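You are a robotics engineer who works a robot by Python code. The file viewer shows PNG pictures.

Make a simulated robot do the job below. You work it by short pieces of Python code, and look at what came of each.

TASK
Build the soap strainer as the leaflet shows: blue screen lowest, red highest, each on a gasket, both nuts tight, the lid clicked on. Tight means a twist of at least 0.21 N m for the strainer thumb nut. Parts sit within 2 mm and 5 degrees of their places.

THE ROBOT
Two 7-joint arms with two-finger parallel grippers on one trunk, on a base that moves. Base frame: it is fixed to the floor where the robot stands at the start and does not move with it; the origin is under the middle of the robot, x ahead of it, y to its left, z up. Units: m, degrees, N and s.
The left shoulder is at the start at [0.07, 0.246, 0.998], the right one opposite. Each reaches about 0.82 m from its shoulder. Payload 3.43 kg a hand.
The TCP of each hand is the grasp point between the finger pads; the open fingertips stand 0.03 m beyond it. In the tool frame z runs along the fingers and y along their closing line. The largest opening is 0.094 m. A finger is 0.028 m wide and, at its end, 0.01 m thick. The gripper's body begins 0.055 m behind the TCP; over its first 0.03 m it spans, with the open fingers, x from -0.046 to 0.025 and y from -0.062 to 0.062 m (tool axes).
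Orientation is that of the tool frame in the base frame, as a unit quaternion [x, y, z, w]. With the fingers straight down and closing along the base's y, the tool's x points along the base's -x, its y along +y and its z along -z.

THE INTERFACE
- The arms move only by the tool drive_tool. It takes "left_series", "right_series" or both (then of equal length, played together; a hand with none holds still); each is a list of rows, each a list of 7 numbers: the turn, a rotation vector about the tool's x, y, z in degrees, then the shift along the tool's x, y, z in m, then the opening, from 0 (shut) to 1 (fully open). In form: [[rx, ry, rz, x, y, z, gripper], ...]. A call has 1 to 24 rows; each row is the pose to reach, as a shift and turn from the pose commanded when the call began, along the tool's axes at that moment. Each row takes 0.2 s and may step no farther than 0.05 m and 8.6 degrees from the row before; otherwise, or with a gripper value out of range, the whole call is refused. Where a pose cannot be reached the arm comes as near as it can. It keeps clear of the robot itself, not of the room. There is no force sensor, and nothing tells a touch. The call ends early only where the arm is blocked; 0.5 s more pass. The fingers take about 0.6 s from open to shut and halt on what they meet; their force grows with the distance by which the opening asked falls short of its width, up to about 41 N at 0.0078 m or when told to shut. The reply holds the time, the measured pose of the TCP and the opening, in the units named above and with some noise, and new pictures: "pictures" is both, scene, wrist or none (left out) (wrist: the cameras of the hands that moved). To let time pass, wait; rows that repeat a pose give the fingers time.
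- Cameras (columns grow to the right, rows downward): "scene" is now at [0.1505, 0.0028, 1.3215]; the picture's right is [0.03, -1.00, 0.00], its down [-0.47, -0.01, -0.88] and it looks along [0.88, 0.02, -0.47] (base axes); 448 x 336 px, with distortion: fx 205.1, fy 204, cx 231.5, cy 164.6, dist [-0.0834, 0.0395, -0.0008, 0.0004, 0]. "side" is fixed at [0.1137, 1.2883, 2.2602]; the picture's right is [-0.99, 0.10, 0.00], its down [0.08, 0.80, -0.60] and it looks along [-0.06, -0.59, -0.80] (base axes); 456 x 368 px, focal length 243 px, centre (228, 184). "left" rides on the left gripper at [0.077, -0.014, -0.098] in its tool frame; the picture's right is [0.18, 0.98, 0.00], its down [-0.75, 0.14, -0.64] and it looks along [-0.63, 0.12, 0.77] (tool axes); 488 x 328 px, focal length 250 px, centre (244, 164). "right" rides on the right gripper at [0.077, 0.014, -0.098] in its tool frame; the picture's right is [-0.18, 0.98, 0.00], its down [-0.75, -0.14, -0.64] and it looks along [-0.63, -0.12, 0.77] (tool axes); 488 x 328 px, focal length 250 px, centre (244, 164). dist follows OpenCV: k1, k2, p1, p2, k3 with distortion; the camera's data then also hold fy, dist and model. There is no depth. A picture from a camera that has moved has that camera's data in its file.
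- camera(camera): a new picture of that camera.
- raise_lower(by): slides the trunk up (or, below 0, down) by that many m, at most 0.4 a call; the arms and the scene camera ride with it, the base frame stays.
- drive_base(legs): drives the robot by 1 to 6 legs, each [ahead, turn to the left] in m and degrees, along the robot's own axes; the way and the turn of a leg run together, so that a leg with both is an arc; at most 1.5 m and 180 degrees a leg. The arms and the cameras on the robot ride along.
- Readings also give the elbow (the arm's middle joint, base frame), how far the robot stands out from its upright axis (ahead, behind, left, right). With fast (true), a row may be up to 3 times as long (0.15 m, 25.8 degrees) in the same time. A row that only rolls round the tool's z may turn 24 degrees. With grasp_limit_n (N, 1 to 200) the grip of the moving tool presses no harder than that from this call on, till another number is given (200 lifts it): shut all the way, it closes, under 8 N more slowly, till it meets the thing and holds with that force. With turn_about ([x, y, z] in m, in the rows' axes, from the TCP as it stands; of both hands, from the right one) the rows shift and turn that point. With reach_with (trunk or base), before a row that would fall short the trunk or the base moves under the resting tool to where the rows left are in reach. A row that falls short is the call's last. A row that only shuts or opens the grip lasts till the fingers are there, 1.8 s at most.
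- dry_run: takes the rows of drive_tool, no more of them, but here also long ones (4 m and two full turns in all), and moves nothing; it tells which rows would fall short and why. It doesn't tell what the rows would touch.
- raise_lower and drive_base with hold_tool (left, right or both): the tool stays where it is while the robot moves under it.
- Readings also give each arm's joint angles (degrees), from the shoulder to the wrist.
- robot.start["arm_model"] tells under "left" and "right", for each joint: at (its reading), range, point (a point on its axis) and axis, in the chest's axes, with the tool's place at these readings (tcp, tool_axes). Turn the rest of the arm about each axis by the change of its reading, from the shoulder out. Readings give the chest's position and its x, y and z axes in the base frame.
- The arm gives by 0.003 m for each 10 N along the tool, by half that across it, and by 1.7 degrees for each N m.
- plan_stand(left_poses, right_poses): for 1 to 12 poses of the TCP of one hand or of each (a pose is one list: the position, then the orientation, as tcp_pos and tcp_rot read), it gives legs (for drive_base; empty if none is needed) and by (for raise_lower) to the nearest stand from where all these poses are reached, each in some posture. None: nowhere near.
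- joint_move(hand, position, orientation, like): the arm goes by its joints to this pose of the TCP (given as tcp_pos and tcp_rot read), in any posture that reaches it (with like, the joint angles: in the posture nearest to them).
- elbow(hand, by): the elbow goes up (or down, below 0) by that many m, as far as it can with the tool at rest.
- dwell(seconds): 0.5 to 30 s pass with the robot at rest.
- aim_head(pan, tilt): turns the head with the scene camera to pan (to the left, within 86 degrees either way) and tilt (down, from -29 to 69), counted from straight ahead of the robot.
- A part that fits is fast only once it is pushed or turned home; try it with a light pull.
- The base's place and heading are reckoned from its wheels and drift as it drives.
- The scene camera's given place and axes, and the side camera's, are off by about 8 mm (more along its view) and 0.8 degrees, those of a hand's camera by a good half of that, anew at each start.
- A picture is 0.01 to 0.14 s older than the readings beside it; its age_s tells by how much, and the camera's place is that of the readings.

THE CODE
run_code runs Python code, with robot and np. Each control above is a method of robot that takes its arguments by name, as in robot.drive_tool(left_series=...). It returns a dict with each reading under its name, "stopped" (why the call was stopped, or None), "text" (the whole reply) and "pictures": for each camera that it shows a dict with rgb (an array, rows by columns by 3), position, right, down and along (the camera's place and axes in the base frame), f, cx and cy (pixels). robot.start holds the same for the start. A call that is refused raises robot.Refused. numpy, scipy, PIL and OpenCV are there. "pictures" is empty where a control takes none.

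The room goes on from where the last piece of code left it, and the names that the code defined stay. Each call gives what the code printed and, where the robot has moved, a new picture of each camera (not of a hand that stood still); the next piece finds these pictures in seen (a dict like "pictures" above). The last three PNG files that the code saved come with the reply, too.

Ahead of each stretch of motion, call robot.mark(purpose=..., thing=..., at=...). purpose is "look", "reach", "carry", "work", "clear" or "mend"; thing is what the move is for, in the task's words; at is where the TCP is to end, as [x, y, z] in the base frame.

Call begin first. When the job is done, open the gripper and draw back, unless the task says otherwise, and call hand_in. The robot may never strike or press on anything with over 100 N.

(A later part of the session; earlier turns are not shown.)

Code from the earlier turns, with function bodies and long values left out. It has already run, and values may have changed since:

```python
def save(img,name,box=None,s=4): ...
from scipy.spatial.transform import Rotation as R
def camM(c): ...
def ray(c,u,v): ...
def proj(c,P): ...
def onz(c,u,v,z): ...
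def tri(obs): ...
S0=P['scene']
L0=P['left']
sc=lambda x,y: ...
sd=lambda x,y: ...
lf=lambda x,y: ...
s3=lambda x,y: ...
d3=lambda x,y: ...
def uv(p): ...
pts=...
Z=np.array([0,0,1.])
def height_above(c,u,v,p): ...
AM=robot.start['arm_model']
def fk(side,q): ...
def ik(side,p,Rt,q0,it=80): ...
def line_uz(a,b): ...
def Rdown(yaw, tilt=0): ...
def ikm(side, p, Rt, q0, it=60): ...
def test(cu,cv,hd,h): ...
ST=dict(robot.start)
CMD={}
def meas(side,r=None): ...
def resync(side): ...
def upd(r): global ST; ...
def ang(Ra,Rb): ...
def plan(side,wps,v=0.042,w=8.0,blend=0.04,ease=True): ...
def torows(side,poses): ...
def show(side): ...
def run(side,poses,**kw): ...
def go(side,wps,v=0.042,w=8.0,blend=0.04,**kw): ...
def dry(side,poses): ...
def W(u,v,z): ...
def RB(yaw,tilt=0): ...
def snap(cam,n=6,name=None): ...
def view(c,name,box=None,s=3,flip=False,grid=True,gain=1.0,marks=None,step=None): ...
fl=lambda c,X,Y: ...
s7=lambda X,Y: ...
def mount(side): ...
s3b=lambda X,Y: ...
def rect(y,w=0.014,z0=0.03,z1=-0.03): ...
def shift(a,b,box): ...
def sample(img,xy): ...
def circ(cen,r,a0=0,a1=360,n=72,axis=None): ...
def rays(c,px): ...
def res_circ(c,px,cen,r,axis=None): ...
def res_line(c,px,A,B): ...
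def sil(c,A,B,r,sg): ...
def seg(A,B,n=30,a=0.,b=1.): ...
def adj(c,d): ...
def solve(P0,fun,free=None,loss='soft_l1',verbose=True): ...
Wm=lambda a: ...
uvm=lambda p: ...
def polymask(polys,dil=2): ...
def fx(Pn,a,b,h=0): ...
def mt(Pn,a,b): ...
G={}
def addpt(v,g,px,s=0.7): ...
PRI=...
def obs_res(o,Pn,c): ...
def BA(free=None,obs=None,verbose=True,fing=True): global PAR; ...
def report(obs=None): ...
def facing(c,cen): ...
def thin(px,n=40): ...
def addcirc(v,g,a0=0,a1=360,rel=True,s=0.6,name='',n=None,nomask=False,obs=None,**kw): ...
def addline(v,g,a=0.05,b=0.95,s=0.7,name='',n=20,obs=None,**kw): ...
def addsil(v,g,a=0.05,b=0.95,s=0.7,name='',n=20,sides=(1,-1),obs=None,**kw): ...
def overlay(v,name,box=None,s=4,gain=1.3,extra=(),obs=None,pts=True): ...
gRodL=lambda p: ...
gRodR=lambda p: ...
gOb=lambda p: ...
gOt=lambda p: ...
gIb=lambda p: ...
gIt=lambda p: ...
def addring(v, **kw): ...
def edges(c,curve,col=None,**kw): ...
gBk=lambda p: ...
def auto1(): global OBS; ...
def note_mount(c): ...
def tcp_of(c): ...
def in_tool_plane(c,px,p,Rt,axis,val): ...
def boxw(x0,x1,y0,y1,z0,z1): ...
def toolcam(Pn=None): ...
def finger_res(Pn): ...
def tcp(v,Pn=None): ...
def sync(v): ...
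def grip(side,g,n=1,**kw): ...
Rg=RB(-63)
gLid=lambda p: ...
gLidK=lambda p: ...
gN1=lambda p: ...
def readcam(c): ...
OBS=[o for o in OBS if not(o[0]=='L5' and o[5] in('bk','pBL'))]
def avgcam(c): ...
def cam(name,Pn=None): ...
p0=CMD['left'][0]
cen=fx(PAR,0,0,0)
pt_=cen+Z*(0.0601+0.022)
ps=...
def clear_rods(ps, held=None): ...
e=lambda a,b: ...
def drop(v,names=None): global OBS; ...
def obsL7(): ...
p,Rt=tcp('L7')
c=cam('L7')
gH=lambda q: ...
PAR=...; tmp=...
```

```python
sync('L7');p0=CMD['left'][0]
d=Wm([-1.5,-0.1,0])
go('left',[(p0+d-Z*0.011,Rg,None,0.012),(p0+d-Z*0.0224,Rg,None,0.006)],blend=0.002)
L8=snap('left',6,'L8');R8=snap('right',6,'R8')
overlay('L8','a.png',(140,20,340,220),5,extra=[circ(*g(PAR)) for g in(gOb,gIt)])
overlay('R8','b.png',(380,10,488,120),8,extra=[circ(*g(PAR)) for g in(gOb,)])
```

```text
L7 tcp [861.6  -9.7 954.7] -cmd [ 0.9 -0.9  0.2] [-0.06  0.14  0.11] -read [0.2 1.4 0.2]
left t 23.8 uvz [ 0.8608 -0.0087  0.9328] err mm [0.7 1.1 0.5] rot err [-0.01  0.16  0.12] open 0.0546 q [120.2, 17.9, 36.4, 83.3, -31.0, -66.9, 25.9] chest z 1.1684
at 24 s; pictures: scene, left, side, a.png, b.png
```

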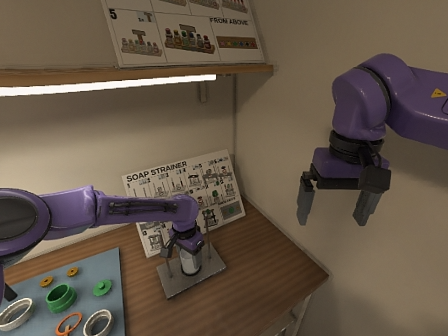

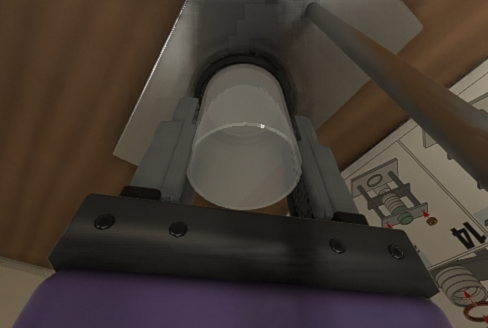

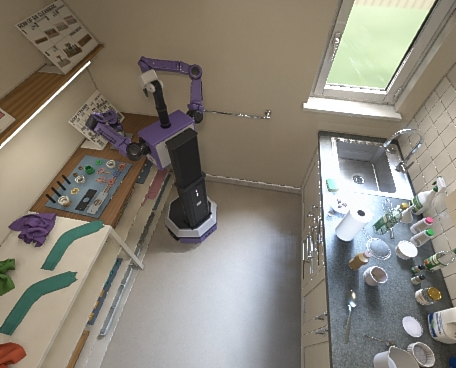

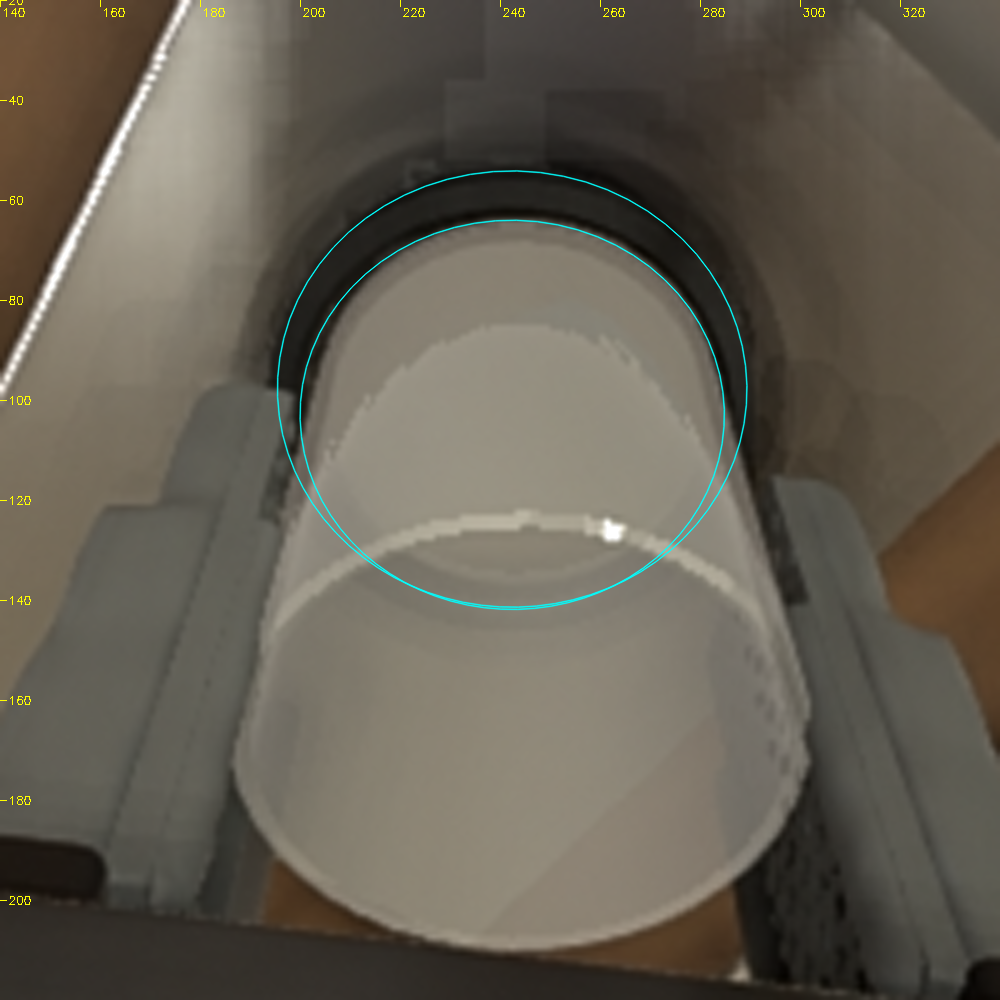

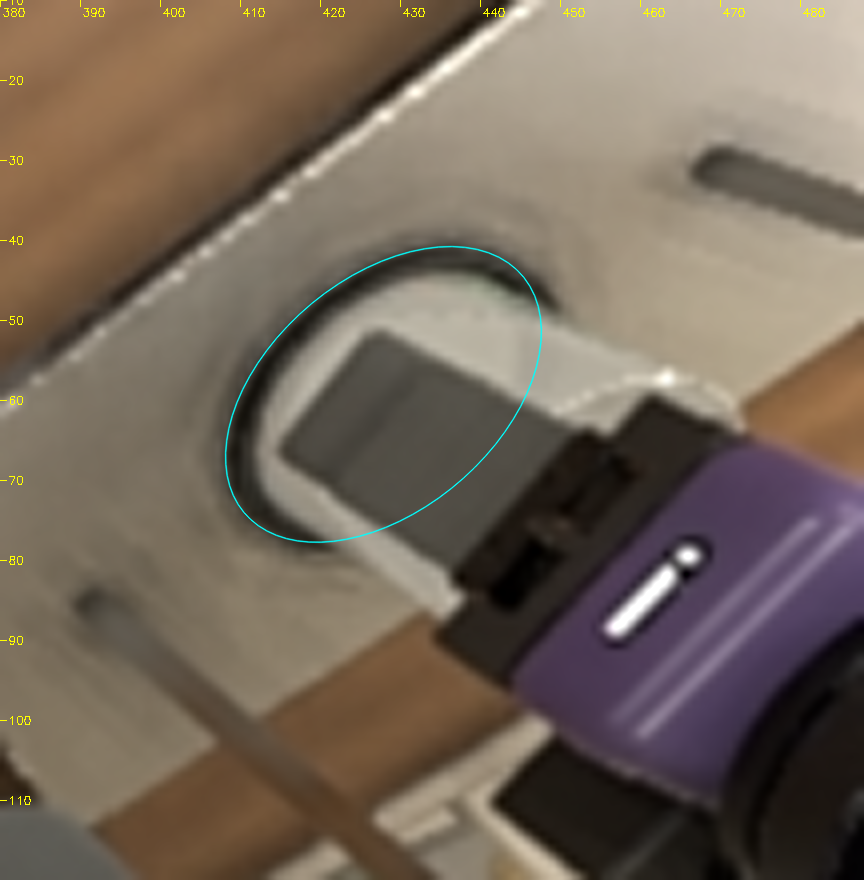

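```python
def moved(c,t):
    Rz=R.from_euler('z',t[2],degrees=True).as_matrix();o=dict(c)
    o['position']=Rz@(np.array(c['position'])-[.33,.06,0])+[.33+t[0]/1000,.06+t[1]/1000,0]
    for k in('right','down','along'): o[k]=Rz@np.array(c[k])
    return o
S0c=adj(S0,PAR['mS']);L0c=adj(L0,PAR['mL'])
b5=lambda X,Y:np.array([120+X/5,90+Y/5])
corr=[(G['matc'](PAR),b5(755,328)),(G['pFL'](PAR),b5(825,497)),(G['pFR'](PAR),b5(1112,546)),(G['pBL'](PAR),b5(838,423)),(G['rLb'](PAR),b5(877,463)),(G['rLt'](PAR),b5(915,228)),(Wm(PAR['bk'][:3]),b5(692,274)),(Wm([*PAR['lid'][:2],893]),b5(660,369)),(Wm(PAR['nut1'][:3]),b5(608,311))]
q=solve(dict(t=np.zeros(3)),lambda q:[proj(moved(S0c,q['t']),P_)[0]-px for P_,px in corr]+[q['t']/[20,20,2]])
S0m=moved(S0c,q['t']);L0m=moved(L0c,q['t'])
print([ (proj(S0m,P_)[0]-px).round(1) for P_,px in corr])
hz=dict(gask1=11,blue=11,red=11,gray=14,black=14,g2=9,g3=6,ring1=8,ring2=8,yel=4,cup=3,green=10,lid=10,beaker=3,nut1=7,nut2=7,sp1=0,sp2=0,sp3=0,sp4=0)
EST={}
for n,h in hz.items():
    x,y,_=pts[n];EST[n]=uvm(onz(S0m,*b5(x,y),0.869+h/1000));print(n,EST[n].round(0))
for n,(X,Y) in dict(sp1=(337,197),sp2=(382,206),sp3=(428,211),sp4=(478,217)).items(): print(n,uvm(height_above(S0m,*b5(X,Y),Wm(EST[n]))))
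print('mat',uvm(onz(S0m,*b5(620,568),.869)),uvm(onz(S0m,*b5(80,427),.869)),uvm(onz(L0m,265/3,285/3,.869)),uvm(onz(L0m,913/3,577/3,.869)))
for n,(X,Y,z) in dict(red=(547,498,.881),g2=(500,565,.878),grayhole=(771,588,.885),h1=(693,556,.885),h2=(841,621,.885)).items(): print(n,uvm(onz(L0m,X/3,Y/3,z)))
print('sp4 in S4',uvm(onz(cam('S4'),12.5,296.5,.869)))
print('wall',uvm(onz(cam('S1'),1040/3,712/3,.86)),uvm(onz(cam('S1'),745/3,505/3,.86)),uvm(onz(cam('L4'),347,132,.86)),uvm(onz(cam('L4'),484,7,.86)))
```

```text
n 21 rms 0.6 med 0.38
  t [-0.95  1.87  1.85] +- [3.87 6.83 0.67]
[array([-0.5,  0.5]), array([0.1, 0.1]), array([-0. ,  0.4]), array([ 0.5, -0.6]), array([-0.5,  0. ]), array([ 0.2, -1.9]), array([-0.1,  0.6]), array([ 0.2, -0.7]), array([-0.1,  0.8])]
gask1 [722. 253. 880.]
blue [730. 331. 880.]
red [729. 408. 880.]
gray [735. 596. 883.]
black [820. 583. 883.]
g2 [815. 401. 878.]
g3 [863. 330. 875.]
ring1 [809. 257. 877.]
ring2 [953. 444. 877.]
yel [947. 534. 873.]
cup [939. 641. 872.]
green [929. 348. 879.]
lid [915. 251. 879.]
beaker [1012.  247.  872.]
nut1 [1026.  338.  876.]
nut2 [1025.  405.  876.]
sp1 [1039.  652.  869.]
sp2 [1039.  597.  869.]
sp3 [1036.  541.  869.]
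sp4 [1041.  486.  869.]
sp1 [1039.1744  651.56    961.4123]
sp2 [1039.0117  596.1973  957.8629]
sp3 [1037.0395  540.1848  959.7707]
sp4 [1041.135   484.9118  958.7573]
mat [667.4791 205.7599 869.    ] [675.5556 689.2345 869.    ] [661.815  209.3976 869.    ] [670.1396 687.429  869.    ]
red [723.5371 406.0852 881.    ]
g2 [806.3927 399.6495 878.    ]
grayhole [721.3784 586.888  885.    ]
h1 [720.2429 518.8159 885.    ]
h2 [726.7443 655.9384 885.    ]
sp4 in S4 [1028.4339  480.2622  869.    ]
wall [ 616.2844 -401.6286  860.    ] [1093.8673 -380.9943  860.    ] [1176.3265  252.3775  860.    ] [1170.2557  417.481   860.    ]
at 24 s; pictures: none, as the robot has not moved
```

```python
CH=np.array([.3312,.0614,1.168]);RC=R.from_euler('z',-49.05,degrees=True).as_matrix()
def chest(): return np.array([.3312,.0614,ST['chest position'][2]])
Rr=RB(40,47);camp=W(.582,-.204,1.105);pr=camp-Rr@mount('right')[0];print(uvm(pr))
q0=np.array(ST['right_joint angles'])
sols=[]
rng_=np.random.default_rng(0)
for k in range(60):
    qs=np.r_[q0[:4]+rng_.normal(0,20,4),rng_.uniform(-150,150,3)]
    q,er=ik('right',RC.T@(pr-chest()),RC.T@Rr,qs,120)
    if er<1e-3:
        el=uvm(chest()+RC@fk('right',q)[2][3]);sols.append((np.abs(q-q0).max(),q,el))
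for d_,q,el in sorted(sols,key=lambda x:x[0])[:14]: print(round(d_),q.round(0),el.round(0))
print('elbow now',uvm(chest()+RC@fk('right',q0)[2][3]))
resync('right');psr=plan('right',[(pr,Rr)]);dry('right',psr)
```

```text
[ 686.1314 -134.8991 1094.4784]
148 [149.  32.  33. 116.   5. -27. -55.] [ 285. -289. 1372.]
148 [148.  33.  34. 116.   3. -27. -53.] [ 285. -292. 1370.]
148 [150.  30.  31. 116.  12. -27. -61.] [ 288. -280. 1380.]
148 [150.  30.  31. 116.  12. -27. -61.] [ 288. -280. 1380.]
148 [148.  33.  34. 116.   2. -27. -52.] [ 285. -293. 1369.]
148 [147.  33.  35. 116.   0. -27. -51.] [ 284. -294. 1367.]
148 [150.  29.  31. 116.  13. -27. -62.] [ 288. -278. 1382.]
149 [153.  25.  27. 116.  26. -28. -72.] [ 293. -260. 1395.]
149 [143.  38.  39. 116. -13. -28. -40.] [ 280. -312. 1348.]
149 [143.  38.  40. 116. -14. -28. -39.] [ 280. -312. 1348.]
150 [143.  38.  40. 116. -16. -28. -38.] [ 280. -315. 1345.]
151 [141.  40.  43. 116. -21. -29. -33.] [ 279. -321. 1336.]
152 [138.  42.  46. 116. -27. -31. -28.] [ 277. -330. 1325.]
153 [157.  17.  22. 116.  47. -32. -86.] [ 303. -225. 1415.]
elbow now [ 260.9029 -288.7487 1377.6434]
12 rows; right hand would fall short: row 5, 6, 7, 8, 9, 10, 11, 12 (row 5: joint 7 at its end (1 is at the shoulder); short by 0.011 m and 4.0 degrees; another posture of the arm reaches the last pose; with reach_with the robot looks for a place from which the rows are in reach)
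at 24 s; pictures: scene, side
```

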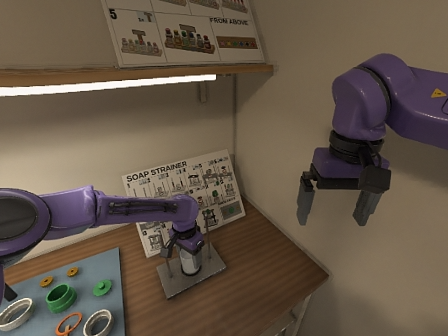

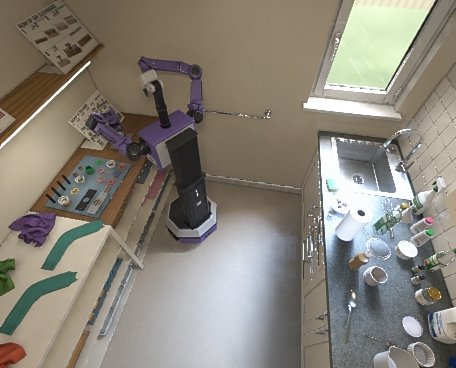

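```python
q1=np.array([153,25,27,116,26,-28,-72.]);q1,er=ik('right',RC.T@(pr-chest()),RC.T@Rr,q1,120)
for s_ in np.linspace(0,1,9):
    pp,RR,js,_=fk('right',q0+(q1-q0)*s_);f=lambda x:uvm(chest()+RC@x).round(0)
    print(round(s_,2),'el',f(js[3]),'wr',f(js[5]),'tip',f(pp+RR@[0,0,.03]),'cam',f(pp+RR@[.1,.015,-.11]))
p0=CMD['left'][0]
Rs=RB(10,42)
gs=Wm([1035,650,934]);pre=gs-Rs[:,2]*0.105
ps=plan('left',[(p0+Z*0.05,Rg,0.75,0.03),(p0+Z*0.185,Rg,0.75),(W(.89,.22,1.125),RB(-45,10),0.65),(pre,Rs,0.5)],blend=[0,0.03,0.1])
print(clear_rods(ps));dry('left',ps);print(uvm(pre))
```

```text
0.0 el [ 261. -289. 1378.] wr [ 579. -208. 1446.] tip [ 579. -207. 1226.] cam [ 502. -142. 1366.]
0.12 el [ 266. -285. 1380.] wr [ 589. -205. 1417.] tip [ 637. -263. 1210.] cam [ 537. -161. 1307.]
0.25 el [ 270. -282. 1382.] wr [ 596. -204. 1387.] tip [ 692. -300. 1214.] cam [ 571. -186. 1262.]
0.38 el [ 274. -278. 1385.] wr [ 601. -204. 1358.] tip [ 741. -310. 1226.] cam [ 602. -208. 1229.]
0.5 el [ 278. -275. 1387.] wr [ 602. -206. 1329.] tip [ 780. -290. 1231.] cam [ 625. -219. 1203.]
0.62 el [ 282. -271. 1389.] wr [ 600. -209. 1301.] tip [ 801. -249. 1220.] cam [ 636. -219. 1178.]
0.75 el [ 286. -267. 1391.] wr [ 596. -213. 1274.] tip [ 797. -197. 1186.] cam [ 629. -214. 1149.]
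0.88 el [ 290. -264. 1393.] wr [ 589. -218. 1248.] tip [ 764. -150. 1134.] cam [ 604. -212. 1120.]
1.0 el [ 293. -260. 1395.] wr [ 580. -224. 1224.] tip [ 703. -121. 1074.] cam [ 563. -219. 1096.]
(np.float64(10.2), 0, 'R', 1)
22 rows; every row is in reach
[ 965.8087  637.7997 1012.0302]
at 24 s; pictures: scene, side
```

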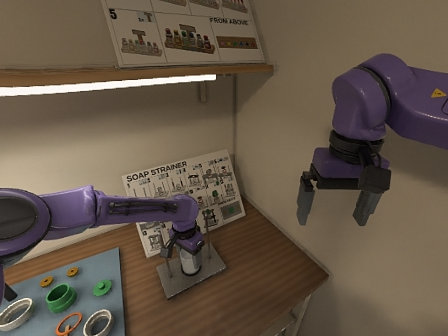

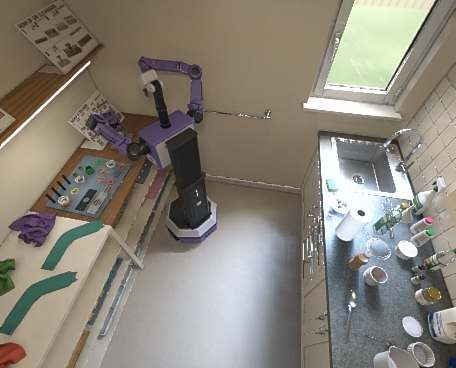

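```python
robot.mark(purpose='clear',thing='beaker',at=(p0+Z*0.185).tolist())
grip('left',0.75)
ps=plan('left',[(p0+Z*0.05,Rg,0.75,0.035),(p0+Z*0.185,Rg,0.75),(W(.89,.22,1.125),RB(-45,10),0.65),(pre,Rs,0.5)],blend=[0,0.03,0.1])
robot.mark(purpose='reach',thing='spacer',at=(gs-Rs[:,2]*0.015).tolist())
run('left',ps)
L9=snap('left',8,'L9');R9=snap('right',8,'R9')
view(L9,'a.png',(0,0,488,240),3,gain=1.2)
overlay('R9','b.png',(380,10,488,120),8,extra=[circ(*gOb(PAR)),circ(fx(PAR,0,0,73),.0265)])
for qq in ([153,25,27,116,26,-28,-72.],[157,17,22,116,47,-32,-86.],[160,11,18,116,60,-36,-95.]):
    q1,er=ik('right',RC.T@(pr-chest()),RC.T@Rr,qq,120);mv=0
    for s_ in np.linspace(0,1,21):
        pp,RR,js,_=fk('right',q0+(q1-q0)*s_)
        mv=min(mv,min(uvm(chest()+RC@(pp+RR@x))[1] for x in np.array([[a,b,c_] for a in(-.02,.02) for b in(-.06,.06) for c_ in(.03,-.06)]+[[.1,.03,-.11],[.1,0,-.11]])))
    print(q1.round(0),mv,uvm(chest()+RC@js[3]))
```

```text
left t 24.4 uvz [ 0.8602 -0.0088  0.9325] err mm [0.1 1.  0.2] rot err [-0.01  0.16  0.12] open 0.0705 q [120.3, 17.9, 36.3, 83.5, -31.1, -66.7, 26.0] chest z 1.1684
left t 29.4 uvz [0.9633 0.639  1.0145] err mm [-2.5  1.2  2.5] rot err [ 0.1  -0.18 -0.03] open 0.0474 q [147.5, 132.7, 69.0, 98.8, -102.4, -90.7, 32.5] chest z 1.1682
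[153.  25.  27. 116.  26. -28. -72.] -365.55676929409253 [ 292.8724 -259.7853 1394.8516]
[157.  17.  22. 116.  47. -32. -86.] -349.1061858108773 [ 303.1721 -224.8302 1414.4478]
[159.  11.  18. 116.  60. -37. -93.] -336.7263390929865 [ 312.4954 -195.5469 1425.5685]
at 29 s; pictures: scene, left, side, a.png, b.png
```

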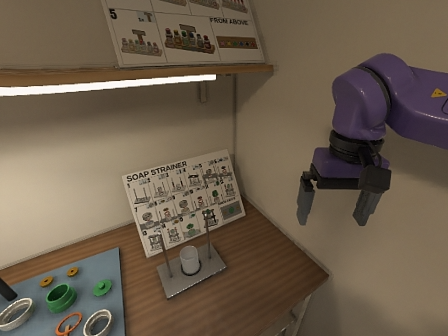

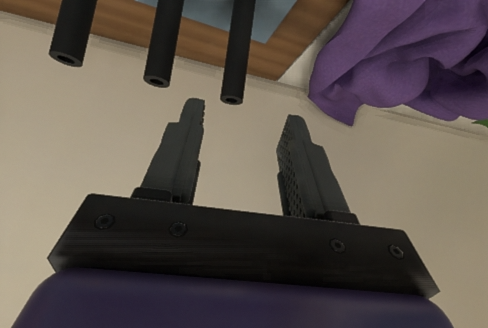

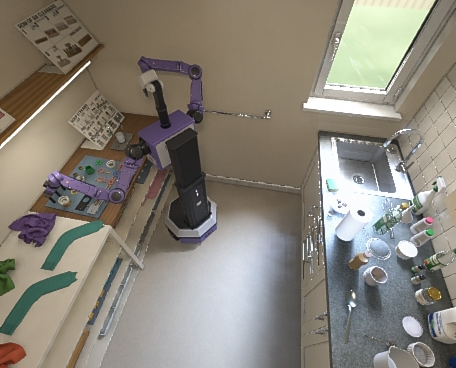

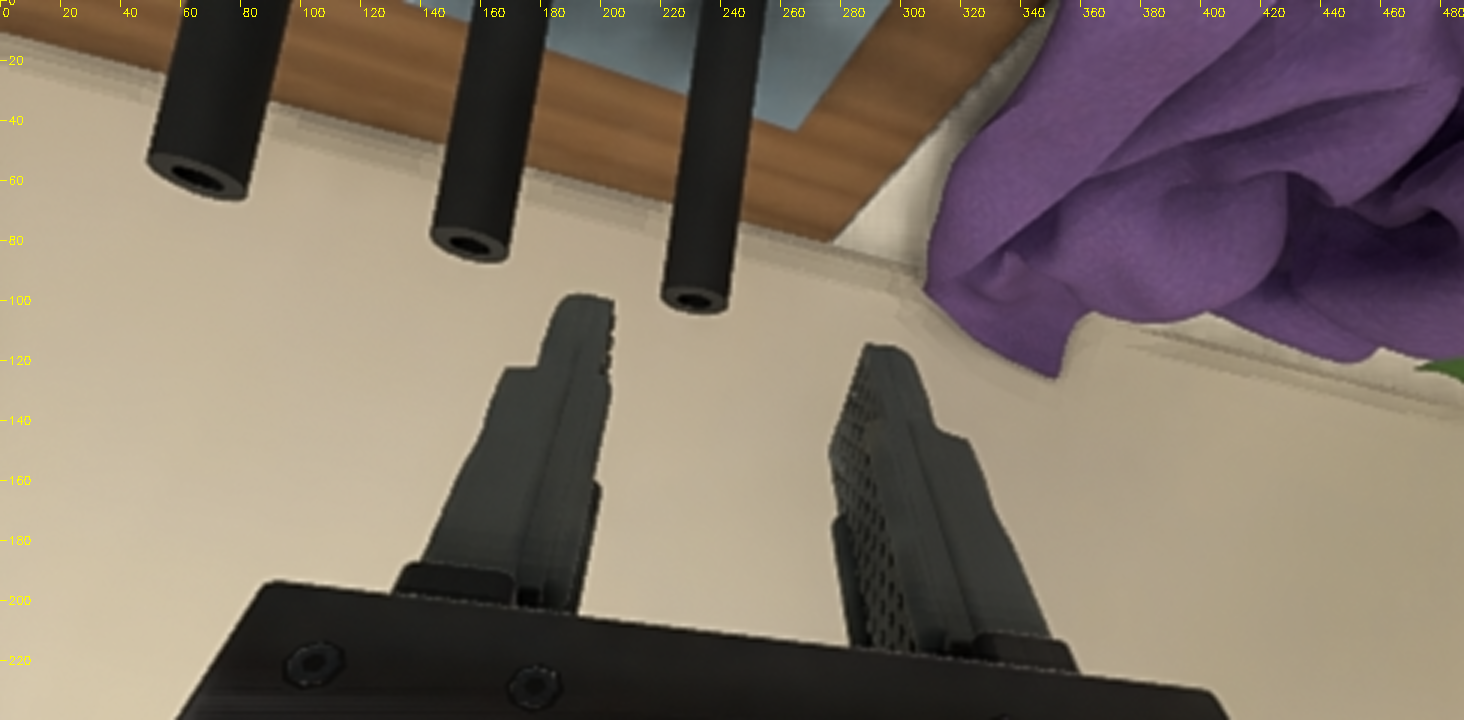

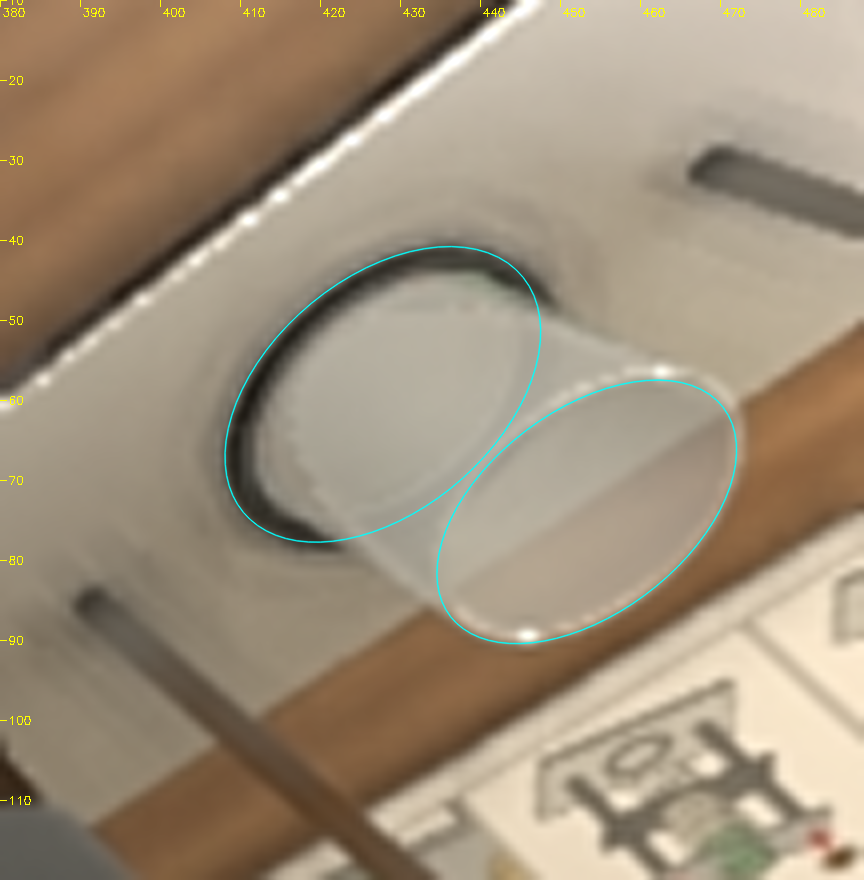

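```python
print(ST['text']);print('elbow',uvm(np.array(ST['left_elbow'])))
def sim(side,poses,q0,wts=None,kn=0.0,qref=None,sub=4,start=None):
    rg=np.array(AM[side]['range']);q=np.array(q0,float);out=[];Wi=np.diag(1/np.array(wts if wts is not None else np.ones(7),float))
    pp,RR,_,_=fk(side,q);pa=chest()+RC@pp;Ra=RC@RR
    for p,Rm,g in poses:
        rv=R.from_matrix(Rm@Ra.T).as_rotvec()
        for k in range(1,sub+1):
            pt=RC.T@(pa+(p-pa)*k/sub-chest());Rt=RC.T@R.from_rotvec(rv*k/sub).as_matrix()@Ra
            for it in range(3):
                pp,RR,js,ax=fk(side,q);er=np.r_[pt-pp,0.2*R.from_matrix(Rt@RR.T).as_rotvec()]
                J=np.r_[np.cross(ax,pp-js).T,0.2*ax.T];Wj=Wi.copy()
                for _ in range(3):
                    Jp=Wj@J.T@np.linalg.inv(J@Wj@J.T+1e-6*np.eye(6));dq=np.degrees(Jp@er)
                    if it==0 and kn: dq+=(np.eye(7)-Jp@J)@(np.array(qref)-q)*kn
                    hit=((q+dq>rg[:,1])|(q+dq<rg[:,0]))&(np.diag(Wj)>1e-6)
                    if not hit.any(): break
                    Wj[hit,hit]=1e-8
                q=np.clip(q+dq,rg[:,0],rg[:,1])
        pa,Ra=p,Rm;out.append(q.copy())
    return np.array(out)
qs=[120.3,17.9,36.3,83.5,-31.1,-66.7,26.0]
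print('real',ST['left_joint angles'])
for wts in (None,[4,4,2,2,1,1,1],[1,1,1,1,3,3,3]):
    o=sim('left',ps,qs,wts);print(wts,o[-1].round(0))
o=sim('left',ps,qs)
for q in o[::2]: print(q.round(0),uvm(chest()+RC@fk('left',q)[2][3]).round(0))
```

```text
t: 29.4
left_tcp_pos: [1.1097, 0.3236, 1.0145]
left_tcp_rot: [0.06, 0.931, -0.022, 0.359]
left_opening: 0.0474
left_joint angles: [147.5, 132.7, 69.0, 98.8, -102.4, -90.7, 32.5]
left_elbow: [0.684, 0.3876, 1.016]
right_tcp_pos: [0.4917, -0.3696, 1.2551]
right_tcp_rot: [0.416, 0.909, 0.0, 0.0]
right_opening: 0.094
right_joint angles: [150.9, 36.7, 60.3, 95.9, 95.0, 121.3, -172.0]
right_elbow: [0.1672, -0.3496, 1.3758]
left joints allow a turn about the tool's z of: [200.0, -140.0]
trunk travel left (down, up): [-0.748, 0.092]
robot x, y, heading: [0.3295, 0.0642, -49.3]
stands out: [0.486, 0.272, 0.804, 0.477]
chest position: [0.3309, 0.0609, 1.1682]
chest axes: [[0.6553, -0.7554, -0.0002], [0.7554, 0.6553, 0.0], [0.0001, -0.0001, 1.0]]
head pan, tilt: [1.6, 28.3]
elbow [ 537.7939  573.4697 1016.    ]
real [147.5, 132.7, 69.0, 98.8, -102.4, -90.7, 32.5]
None [ 170.  139.   66.   98. -110. -104.   27.]
[4, 4, 2, 2, 1, 1, 1] [ 167.  138.   66.   98. -109. -102.   28.]
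[1, 1, 1, 1, 3, 3, 3] [ 170.  139.   66.   98. -110. -104.   27.]
[122.  18.  37.  84. -30. -69.  26.] [ 739.  261. 1298.]
[130.  20.  39.  83. -23. -79.  28.] [ 724.  276. 1328.]
[136.  20.  41.  80. -14. -91.  30.] [ 707.  288. 1354.]
[147.  33.  35.  93. -20. -87.  32.] [ 697.  367. 1367.]
[159.  46.  26. 103. -27. -86.  35.] [ 678.  445. 1355.]
[169.  67.  21. 110. -39. -96.  44.] [ 667.  526. 1285.]
[ 170.   98.   34.  115.  -52. -124.   62.] [ 656.  565. 1143.]
[ 167.  116.   45.  117.  -63. -135.   62.] [ 625.  561. 1057.]
[ 169.  130.   52.  115.  -78. -135.   53.] [ 601.  539. 1001.]
[ 170.  137.   59.  109.  -95. -123.   40.] [585. 524. 975.]
[ 170.  139.   65.  100. -108. -108.   29.] [578. 520. 967.]
at 29 s; pictures: none, as the robot has not moved
```

```python
c=cam('L9')
for n,(x,y) in dict(sp1=(231.5,99.7),sp2=(156.6,81.2),sp3=(66,58.5)).items():
    PAR[n]=uvm(onz(c,x,y,0.958))[:2];print(n,PAR[n])
PAR['spd']=np.array([88.,9.5,4.8]);PRI['spd']=(PAR['spd'].copy(),np.array([3,2,2.]))
def gSp(n): return lambda p:(Wm([*p[n],p['mat'][2]]),Wm([*p[n],p['mat'][2]+p['spd'][0]]),p['spd'][1]/1000)
def gSpT(n,k=1): return lambda p:(Wm([*p[n],p['mat'][2]+p['spd'][0]]),p['spd'][k]/1000)
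def obsL9(rg):
    drop('L9')
    for n in('sp1','sp2','sp3'):
        addsil('L9',gSp(n),0.2,0.95,rng=rg,mask=None,name=n,n=14);addcirc('L9',gSpT(n),110,250,rng=rg,mask=None,col=(.6,.6,.6),name=n+'t',n=12)
        addcirc('L9',gSpT(n,2),0,360,rng=1.8,mask=None,col=(.6,.6,.6),name=n+'h',n=20,thr=2)
    addline('L9',lambda p:(mt(p,0,405),mt(p,0,485)),rng=3,name='matback',col=(.5,0,-.7),mask=None,s=2.)
fr=['sp1','sp2','sp3','spd']
obsL9(3);BA(free=fr,obs=[o for o in OBS if o[0]=='L9'],fing=False,verbose=False);obsL9(2);BA(free=fr,obs=[o for o in OBS if o[0]=='L9'],fing=False)
report([o for o in OBS if o[0]=='L9'])
overlay('L9','a.png',(30,0,310,120),5,gain=2)
print(uvm(onz(c,265.3,43.3,.8694)))
```

```text
sp1 [1026.0039  641.7411]
sp2 [1025.4862  585.2434]
sp3 [1024.4588  528.8424]
n 171 rms 0.22 med 0.13
  sp1 [1030.44  642.77] +- [7.08 1.56]
  sp2 [1029.82  584.95] +- [7.06 0.62]
  sp3 [1029.13  527.17] +- [7.03 2.78]
  spd [87.91  9.23  4.67] +- [2.95 0.35 0.2 ]
L9 sil sp1 (14, np.float64(-0.05), np.float64(0.09)) | L9 sil sp1 (14, np.float64(0.05), np.float64(0.11)) | L9 circ sp1t (12, np.float64(0.07), np.float64(0.07)) | L9 circ sp1h (14, np.float64(0.1), np.float64(0.09)) | L9 sil sp2 (12, np.float64(0.02), np.float64(0.08)) | L9 sil sp2 (13, np.float64(0.04), np.float64(0.08)) | L9 circ sp2t (12, np.float64(0.02), np.float64(0.09)) | L9 circ sp2h (15, np.float64(0.03), np.float64(0.1)) | L9 sil sp3 (7, np.float64(0.14), np.float64(0.09)) | L9 sil sp3 (9, np.float64(-0.09), np.float64(0.02)) | L9 circ sp3t (12, np.float64(0.04), np.float64(0.07)) | L9 circ sp3h (14, np.float64(-0.05), np.float64(0.16)) | L9 line matback (14, np.float64(1.0), np.float64(0.17)) | [1070.7721  679.5318  869.4   ]
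at 29 s; pictures: a.png
```

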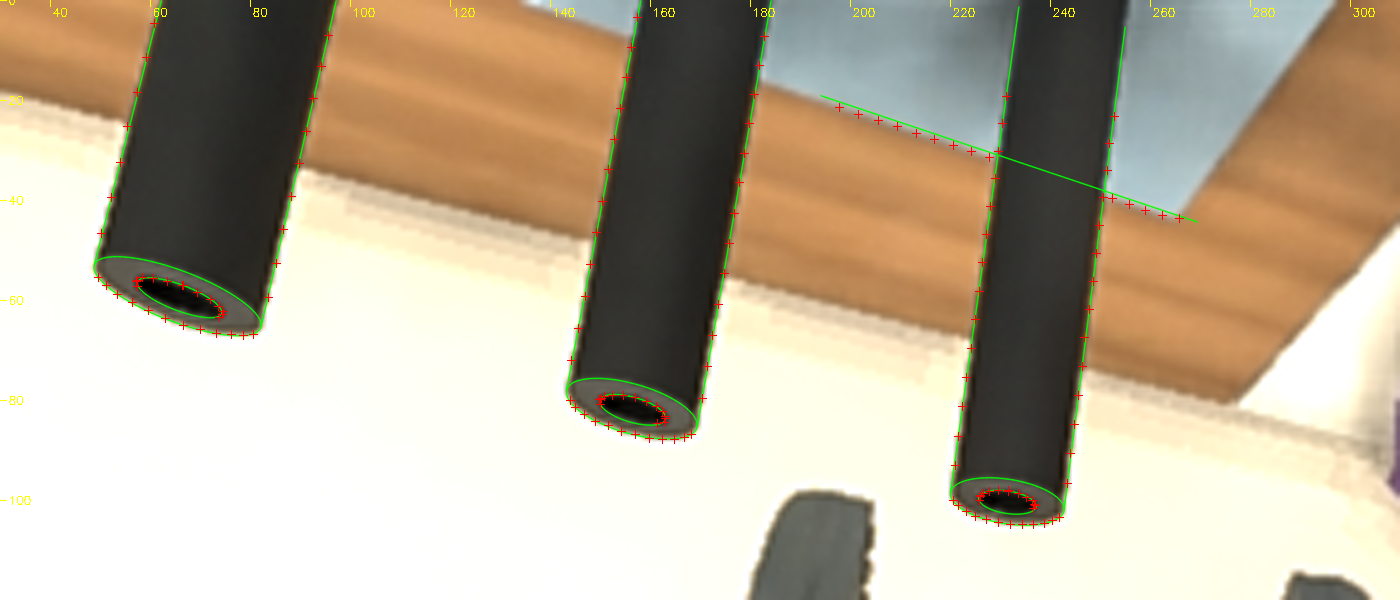

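```python
sync('L9')
robot.mark(purpose='reach',thing='spacer',at=(gs-Rs[:,2]*0.015).tolist())
r=upd(robot.raise_lower(by=0.08,hold_tool='left'));show('left');print('elbow',uvm(np.array(ST['left_elbow'])),ST['trunk travel left (down, up)'])
resync('right')
q0=np.array(ST['right_joint angles'])
for qq in ([143,25,27,116,26,-28,-72.],[147,17,22,116,47,-32,-86.],[150,11,18,116,60,-36,-95.]):
    q1,er=ik('right',RC.T@(pr-chest()),RC.T@Rr,qq,120);mv=0;mu=0
    for s_ in np.linspace(0,1,21):
        pp,RR,js,_=fk('right',q0+(q1-q0)*s_)
        X=np.array([uvm(chest()+RC@(pp+RR@x)) for x in np.array([[a,b,c_] for a in(-.02,.02) for b in(-.06,.06) for c_ in(.03,-.06)]+[[.1,.03,-.11],[.1,0,-.11]])])
        mv=min(mv,X[:,1].min());mu=max(mu,X[:,0].max())
    print(q1.round(0),er,mv,mu,uvm(chest()+RC@js[3]))
```

```text
L9 tcp [ 962.8  638.  1013.5] -cmd [-3.   0.2  1.5] [ 0.07 -0.05 -0.07] -read [-0.5 -0.9 -1. ]
left t 31.4 uvz [0.9635 0.6393 1.0144] err mm [0.7 1.3 0.9] rot err [ 0.09 -0.14  0.19] open 0.0474 q [149.0, 139.2, 61.5, 96.3, -111.0, -78.4, 25.6] chest z 1.2482
elbow [ 517.5623  558.056  1068.    ] [-0.828, 0.012]
[139.  28.  30. 117.  22. -17. -83.] 6.864522212070618e-05 -373.9835508936629 814.702008036474 [ 324.0279 -295.299  1429.7278]
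[ 143.   22.   25.  117.   45.  -20. -101.] 1.2750042546461795e-06 -355.63097511311184 804.8391709521156 [ 334.392  -271.7214 1448.2514]
[ 145.   17.   21.  117.   62.  -25. -111.] 2.6684288119508577e-06 -340.786289983256 801.4691501471251 [ 344.9482 -246.8614 1462.9619]
at 31 s; pictures: scene, right, side
```

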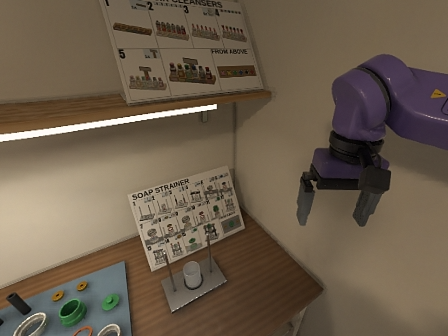

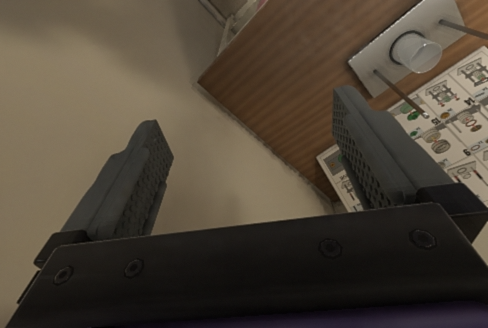

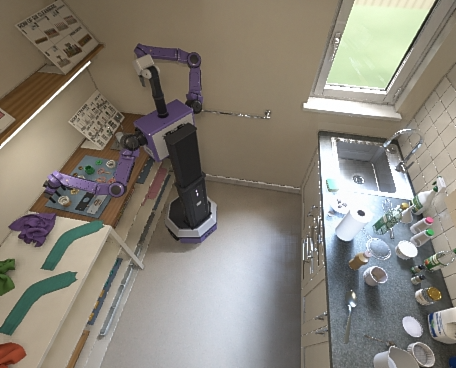

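```python
R10=snap('right',6,'R10');S10=snap('scene',6,'S10')
robot.mark(purpose='look',thing='rods of the soap strainer',at=pr.tolist())
r=upd(robot.joint_move(hand='right',position=pr.tolist(),orientation=R.from_matrix(Rr).as_quat().tolist(),like=[float(x) for x in q1]))
CMD['right']=(pr,Rr);show('right');print('elbow',uvm(np.array(ST['right_elbow'])))
R11=snap('right',12,'R11')
gs=Wm([1027,642,869.4+66]);pg=gs-Rs[:,2]*0.015
robot.mark(purpose='reach',thing='spacer',at=pg.tolist())
go('left',[(pg-Rs[:,2]*0.05,Rs,0.45),(pg,Rs,0.45,0.022)],v=0.03)
L11=snap('left',8,'L11')
overlay('L11','a.png',(0,0,400,240),4,gain=1.5,extra=[circ(*gSpT(n)(PAR)) for n in('sp1','sp2','sp3')])
overlay('R11','b.png',(120,0,380,240),5,gain=1.3,extra=[seg(*gRodL(PAR)[:2]),seg(*gRodR(PAR)[:2]),circ(*gOb(PAR))])
```

```text
right t 34.8 uvz [ 0.6866 -0.1347  1.0941] err mm [ 0.5  0.2 -0.4] rot err [-0.01 -0.01  0.18] open 0.094 q [145.5, 15.8, 20.4, 117.1, 63.3, -25.8, -112.3] chest z 1.2482
elbow [ 345.0269 -246.5514 1465.5   ]
left t 36.9 uvz [1.0187 0.6418 0.9489] err mm [1.6 1.5 2.4] rot err [-0.13 -0.17  0.25] open 0.0477 q [150.5, 128.5, 45.7, 78.1, -113.1, -58.1, 22.5] chest z 1.2484
at 37 s; pictures: scene, right, left, side, a.png, b.png
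```

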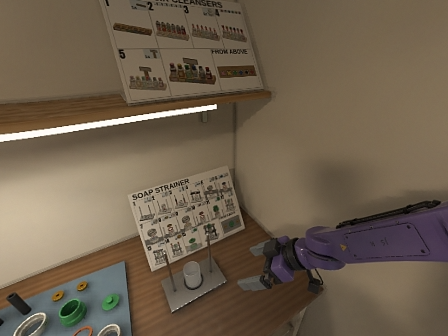

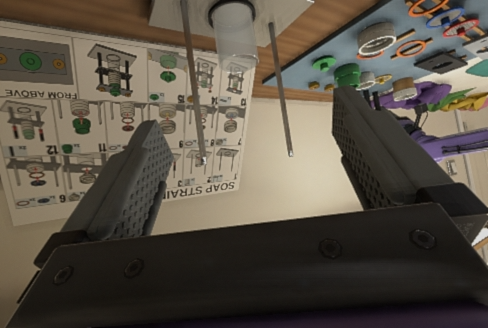

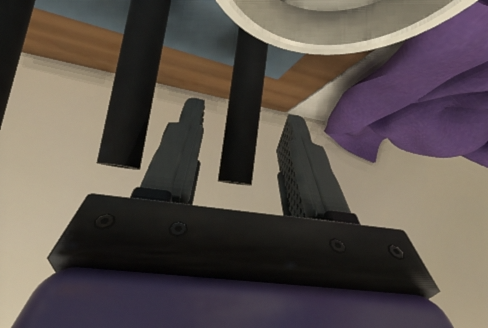

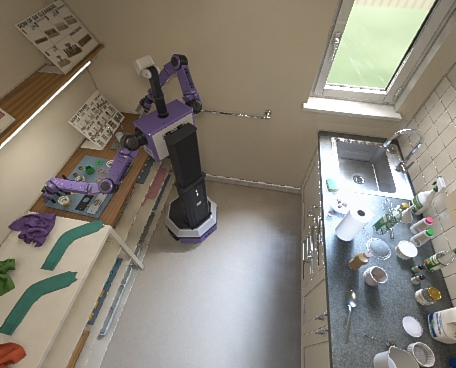

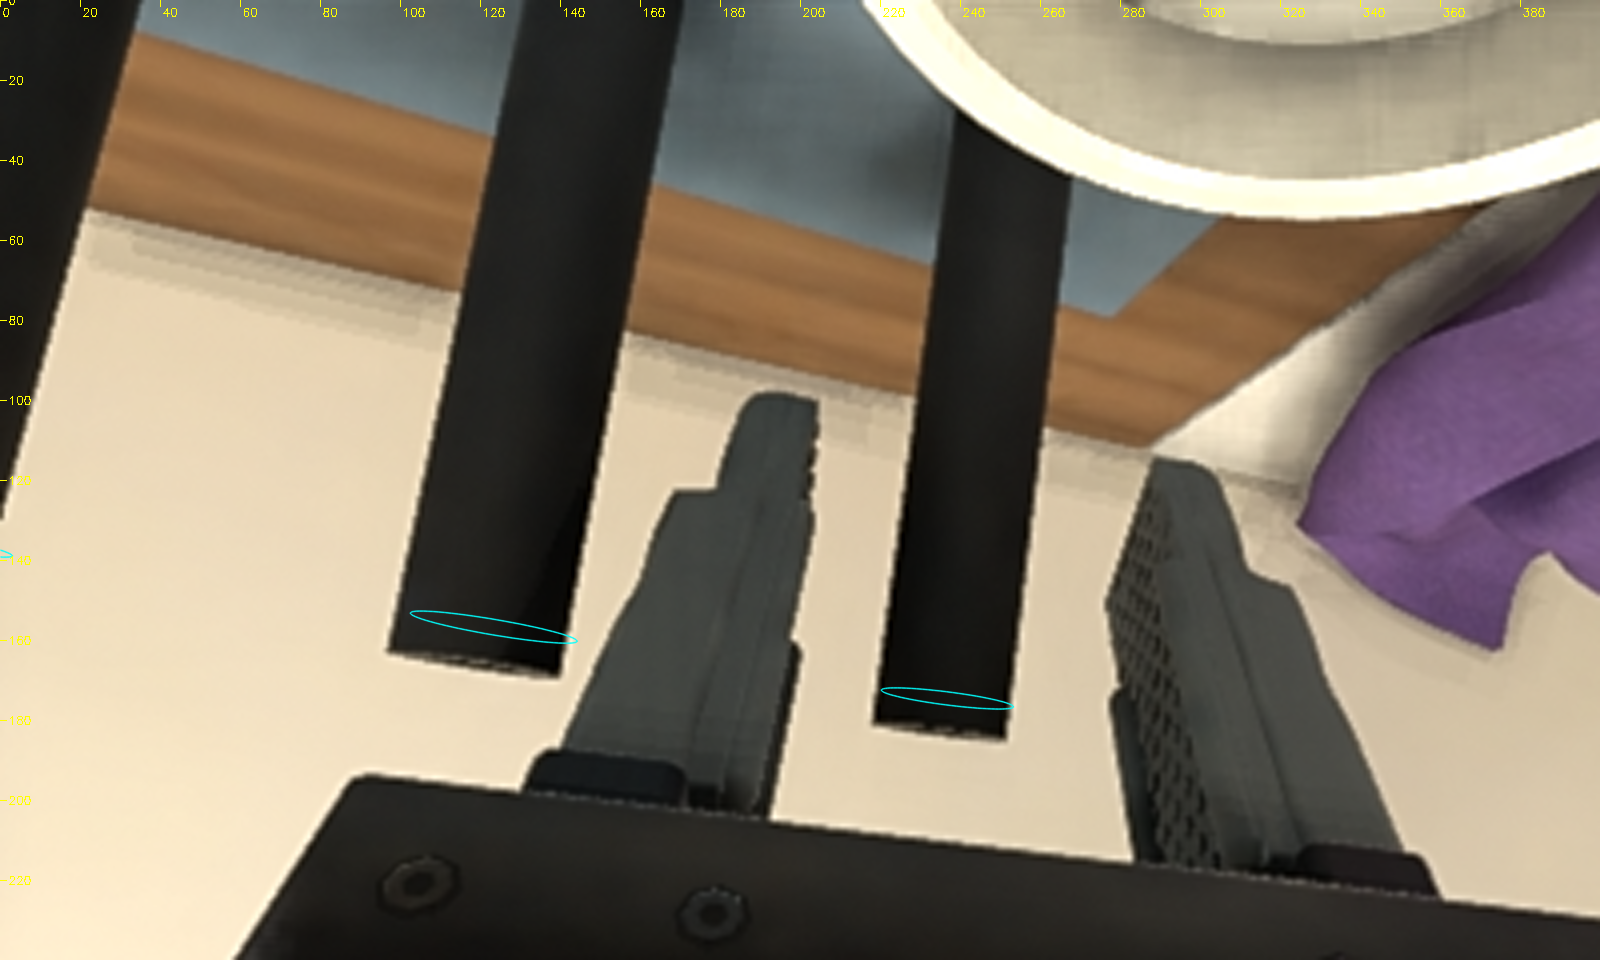

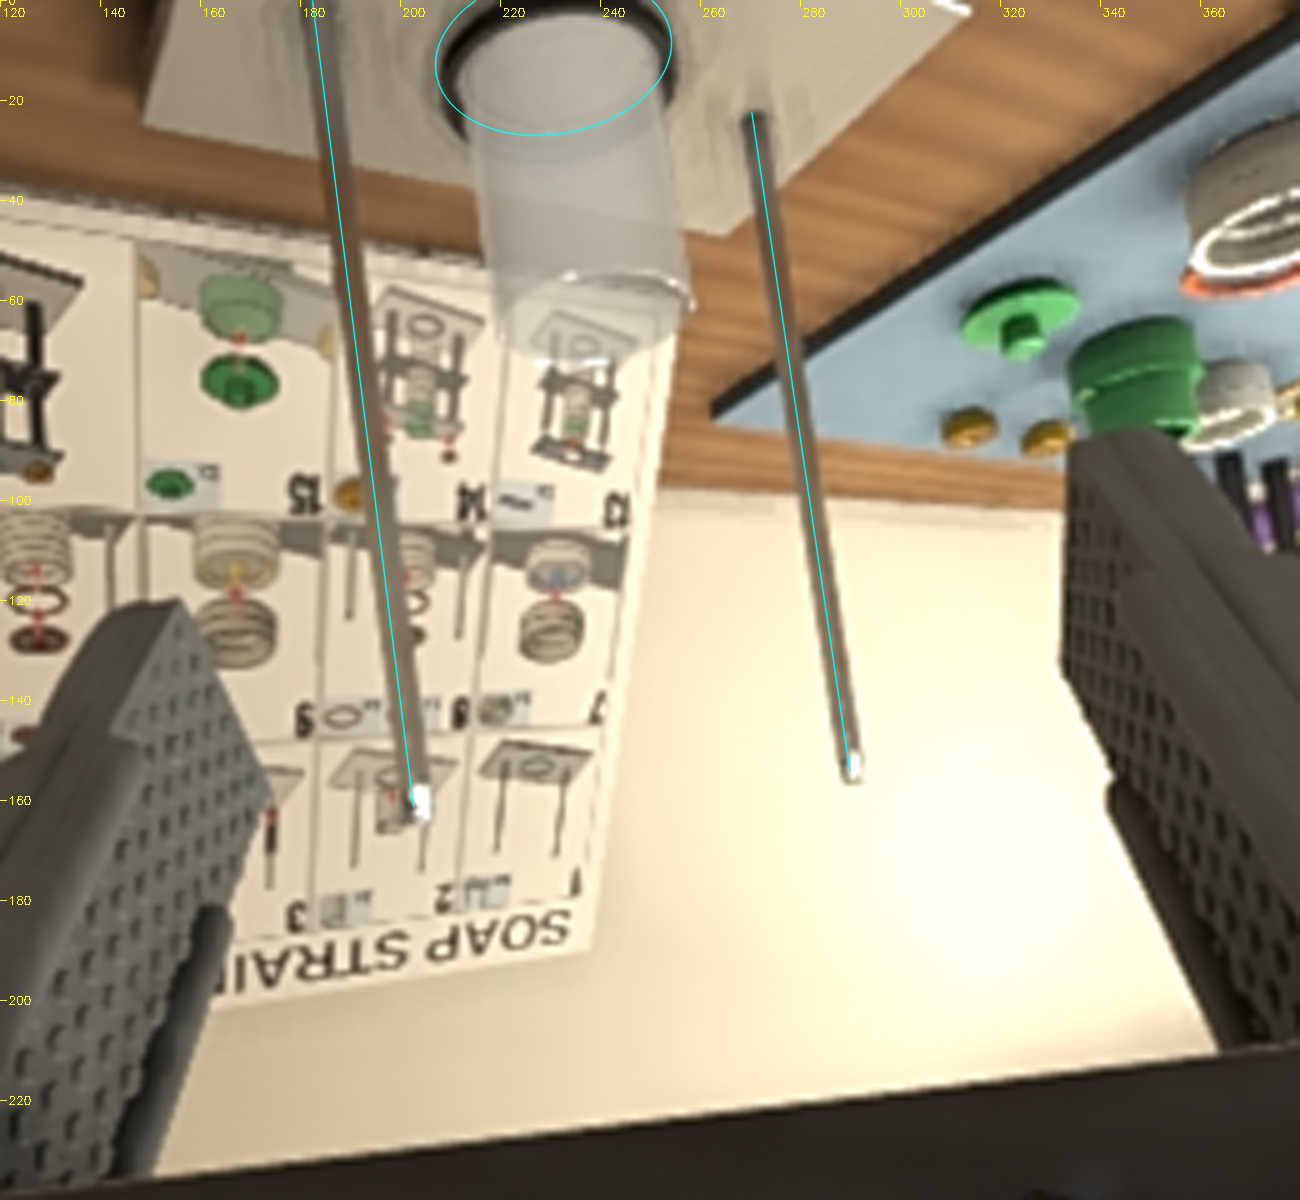

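```python
PAR['spd']=np.array([91.5,8.85,4.5]);PRI['spd']=(PAR['spd'].copy(),np.array([5,2,2.]))
c=cam('L9')
for n,(x,y) in dict(sp1=(231.5,99.7),sp2=(156.6,81.2),sp3=(66,58.5)).items(): PAR[n]=uvm(onz(c,x,y,(PAR['mat'][2]+91.5)/1000))[:2]
addpt('L11',lambda p:gSpT('sp1')(p)[0],(234.9,182.6),0.5);addpt('L11',lambda p:gSpT('sp2')(p)[0],(118.5,165.8),0.5)
PAR['matw']=np.array([480.]);PRI['matw']=(np.array([480.]),np.array([5.]))
gMC2=lambda p:mt(p,0,p['matw'][0]);addpt('L11',gMC2,(278.2,79.2),0.5);addpt('L9',gMC2,(265.3,43.3),0.5)
BA(verbose=False)
def obsL11(rg):
    drop('L11',('sp1','sp2','sp3','matback'))
    addsil('L11',gSp('sp1'),0.2,0.97,rng=rg,mask=None,name='sp1',n=20);addsil('L11',gSp('sp2'),0.15,0.97,rng=rg,mask=None,name='sp2',n=20)
    addline('L11',lambda p:(mt(p,0,420),mt(p,0,450)),rng=3,name='matback',col=(.5,0,-.7),mask=None,n=10);addline('L11',lambda p:(mt(p,0,340),mt(p,0,380)),rng=3,name='matback',col=(.5,0,-.7),mask=None,n=10)
def obsR11(rg):
    drop('R11')
    addsil('R11',gRodL,0.03,0.95,rng=rg,name='rodL',n=30);addsil('R11',gRodR,0.08,0.95,rng=rg,name='rodR',n=30)
    addpt('R11','pBR',(148.6,25.0),0.8);addpt('R11','pBL',(265.3,47.4),0.8);addpt('R11','matc',(262.6,84.0),0.8)
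    addpt('R11',lambda p:Wm(p['nut1'][:3]),(314.3,86.3),1.0)
    addline('R11',e('pBR','pBL'),0.02,0.3,rng=rg,name='back',n=10);addline('R11',e('pBL','pFL'),0.25,0.8,rng=rg,name='left',n=12)
    addline('R11',lambda p:(mt(p,-60,0),mt(p,-280,0)),rng=rg,name='matright',col=(.5,.6,.7))
obsL11(4);obsR11(2.5);BA(verbose=False);obsL11(2);obsR11(1.6);BA(verbose=False)
def pk(*ks): print({k:np.round(PAR[k],2) for k in ks})
pk('mL','dT','mR','fix','fdim','rodh','mat','matw','spd','sp1','sp2','sp3','dL9','dL11','dR11','dR4','dL1','dL7')
report([o for o in OBS if o[0] in('L11','R11')])
p,Rt=tcp('L11');a,b,_=gSp('sp1')(PAR);print('\n',Rt.T@(a-p)*1000,Rt.T@(b-p)*1000)
overlay('R11','a.png',(190,140,215,175),30,pts=False,gain=1);overlay('R11','b.png',(278,135,303,170),30,pts=False,gain=1,extra=[G['rLt'](PAR)])
view(R11,'c.png',(0,10,260,215),6,flip=True,gain=1.2)
```

```text
{'mL': array([-0.04, -0.17, -5.4 , -0.02,  0.3 ,  0.18]), 'dT': array([-0.72,  0.54,  1.6 ]), 'mR': array([ 0.35, -0.45,  5.85,  0.2 , -0.15,  0.07]), 'fix': array([859.83,  -8.32, 873.22,   2.49]), 'fdim': array([68.02,  3.88, 99.55, 59.08]), 'rodh': np.float64(202.73), 'mat': array([1064.41,  200.41,  870.39,   -0.74]), 'matw': array([479.03]), 'spd': array([90.6 ,  8.86,  4.47]), 'sp1': array([1021.29,  640.48]), 'sp2': array([1020.47,  585.11]), 'sp3': array([1019.66,  529.81]), 'dL9': array([-0.45,  0.22, -0.04, -0.06, -0.04,  0.01]), 'dL11': array([ 0.67, -1.06, -0.01,  0.07,  0.01,  0.03]), 'dR11': array([ 0.02,  0.02,  0.07, -0.02, -0.02,  0.02]), 'dR4': array([-0.07,  0.17,  0.05,  0.01,  0.  ,  0.02]), 'dL1': array([-0.38, -0.1 , -0.28,  0.03, -0.01, -0.05]), 'dL7': array([ 0.51,  0.03, -0.46,  0.03, -0.02,  0.02])}
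L11 pt  [-0.1  0.1] | L11 pt  [0.6 0. ] | L11 pt  [-0.3  0.5] | L11 sil sp1 (20, np.float64(0.0), np.float64(0.11)) | L11 sil sp1 (20, np.float64(0.02), np.float64(0.12)) | L11 sil sp2 (20, np.float64(0.03), np.float64(0.09)) | L11 sil sp2 (20, np.float64(-0.07), np.float64(0.1)) | L11 line matback (7, np.float64(0.08), np.float64(0.05)) | L11 line matback (6, np.float64(0.15), np.float64(0.03)) | R11 sil rodL (30, np.float64(-0.13), np.float64(0.15)) | R11 sil rodL (29, np.float64(0.11), np.float64(0.13)) | R11 sil rodR (30, np.float64(-0.03), np.float64(0.23)) | R11 sil rodR (27, np.float64(0.08), np.float64(0.23)) | R11 pt pBR [-0.1  0.1] | R11 pt pBL [-0.  -0.2] | R11 pt matc [-0.3  0.3] | R11 pt  [-0.1  1. ] | R11 line back (10, np.float64(-0.05), np.float64(0.34)) | R11 line left (12, np.float64(-0.04), np.float64(0.37)) | R11 line matright (20, np.float64(0.01), np.float64(0.08)) | 
 [48.9249 -2.1817 59.9795] [-11.8378  -2.2934  -7.2217]
at 37 s; pictures: a.png, b.png, c.png
```

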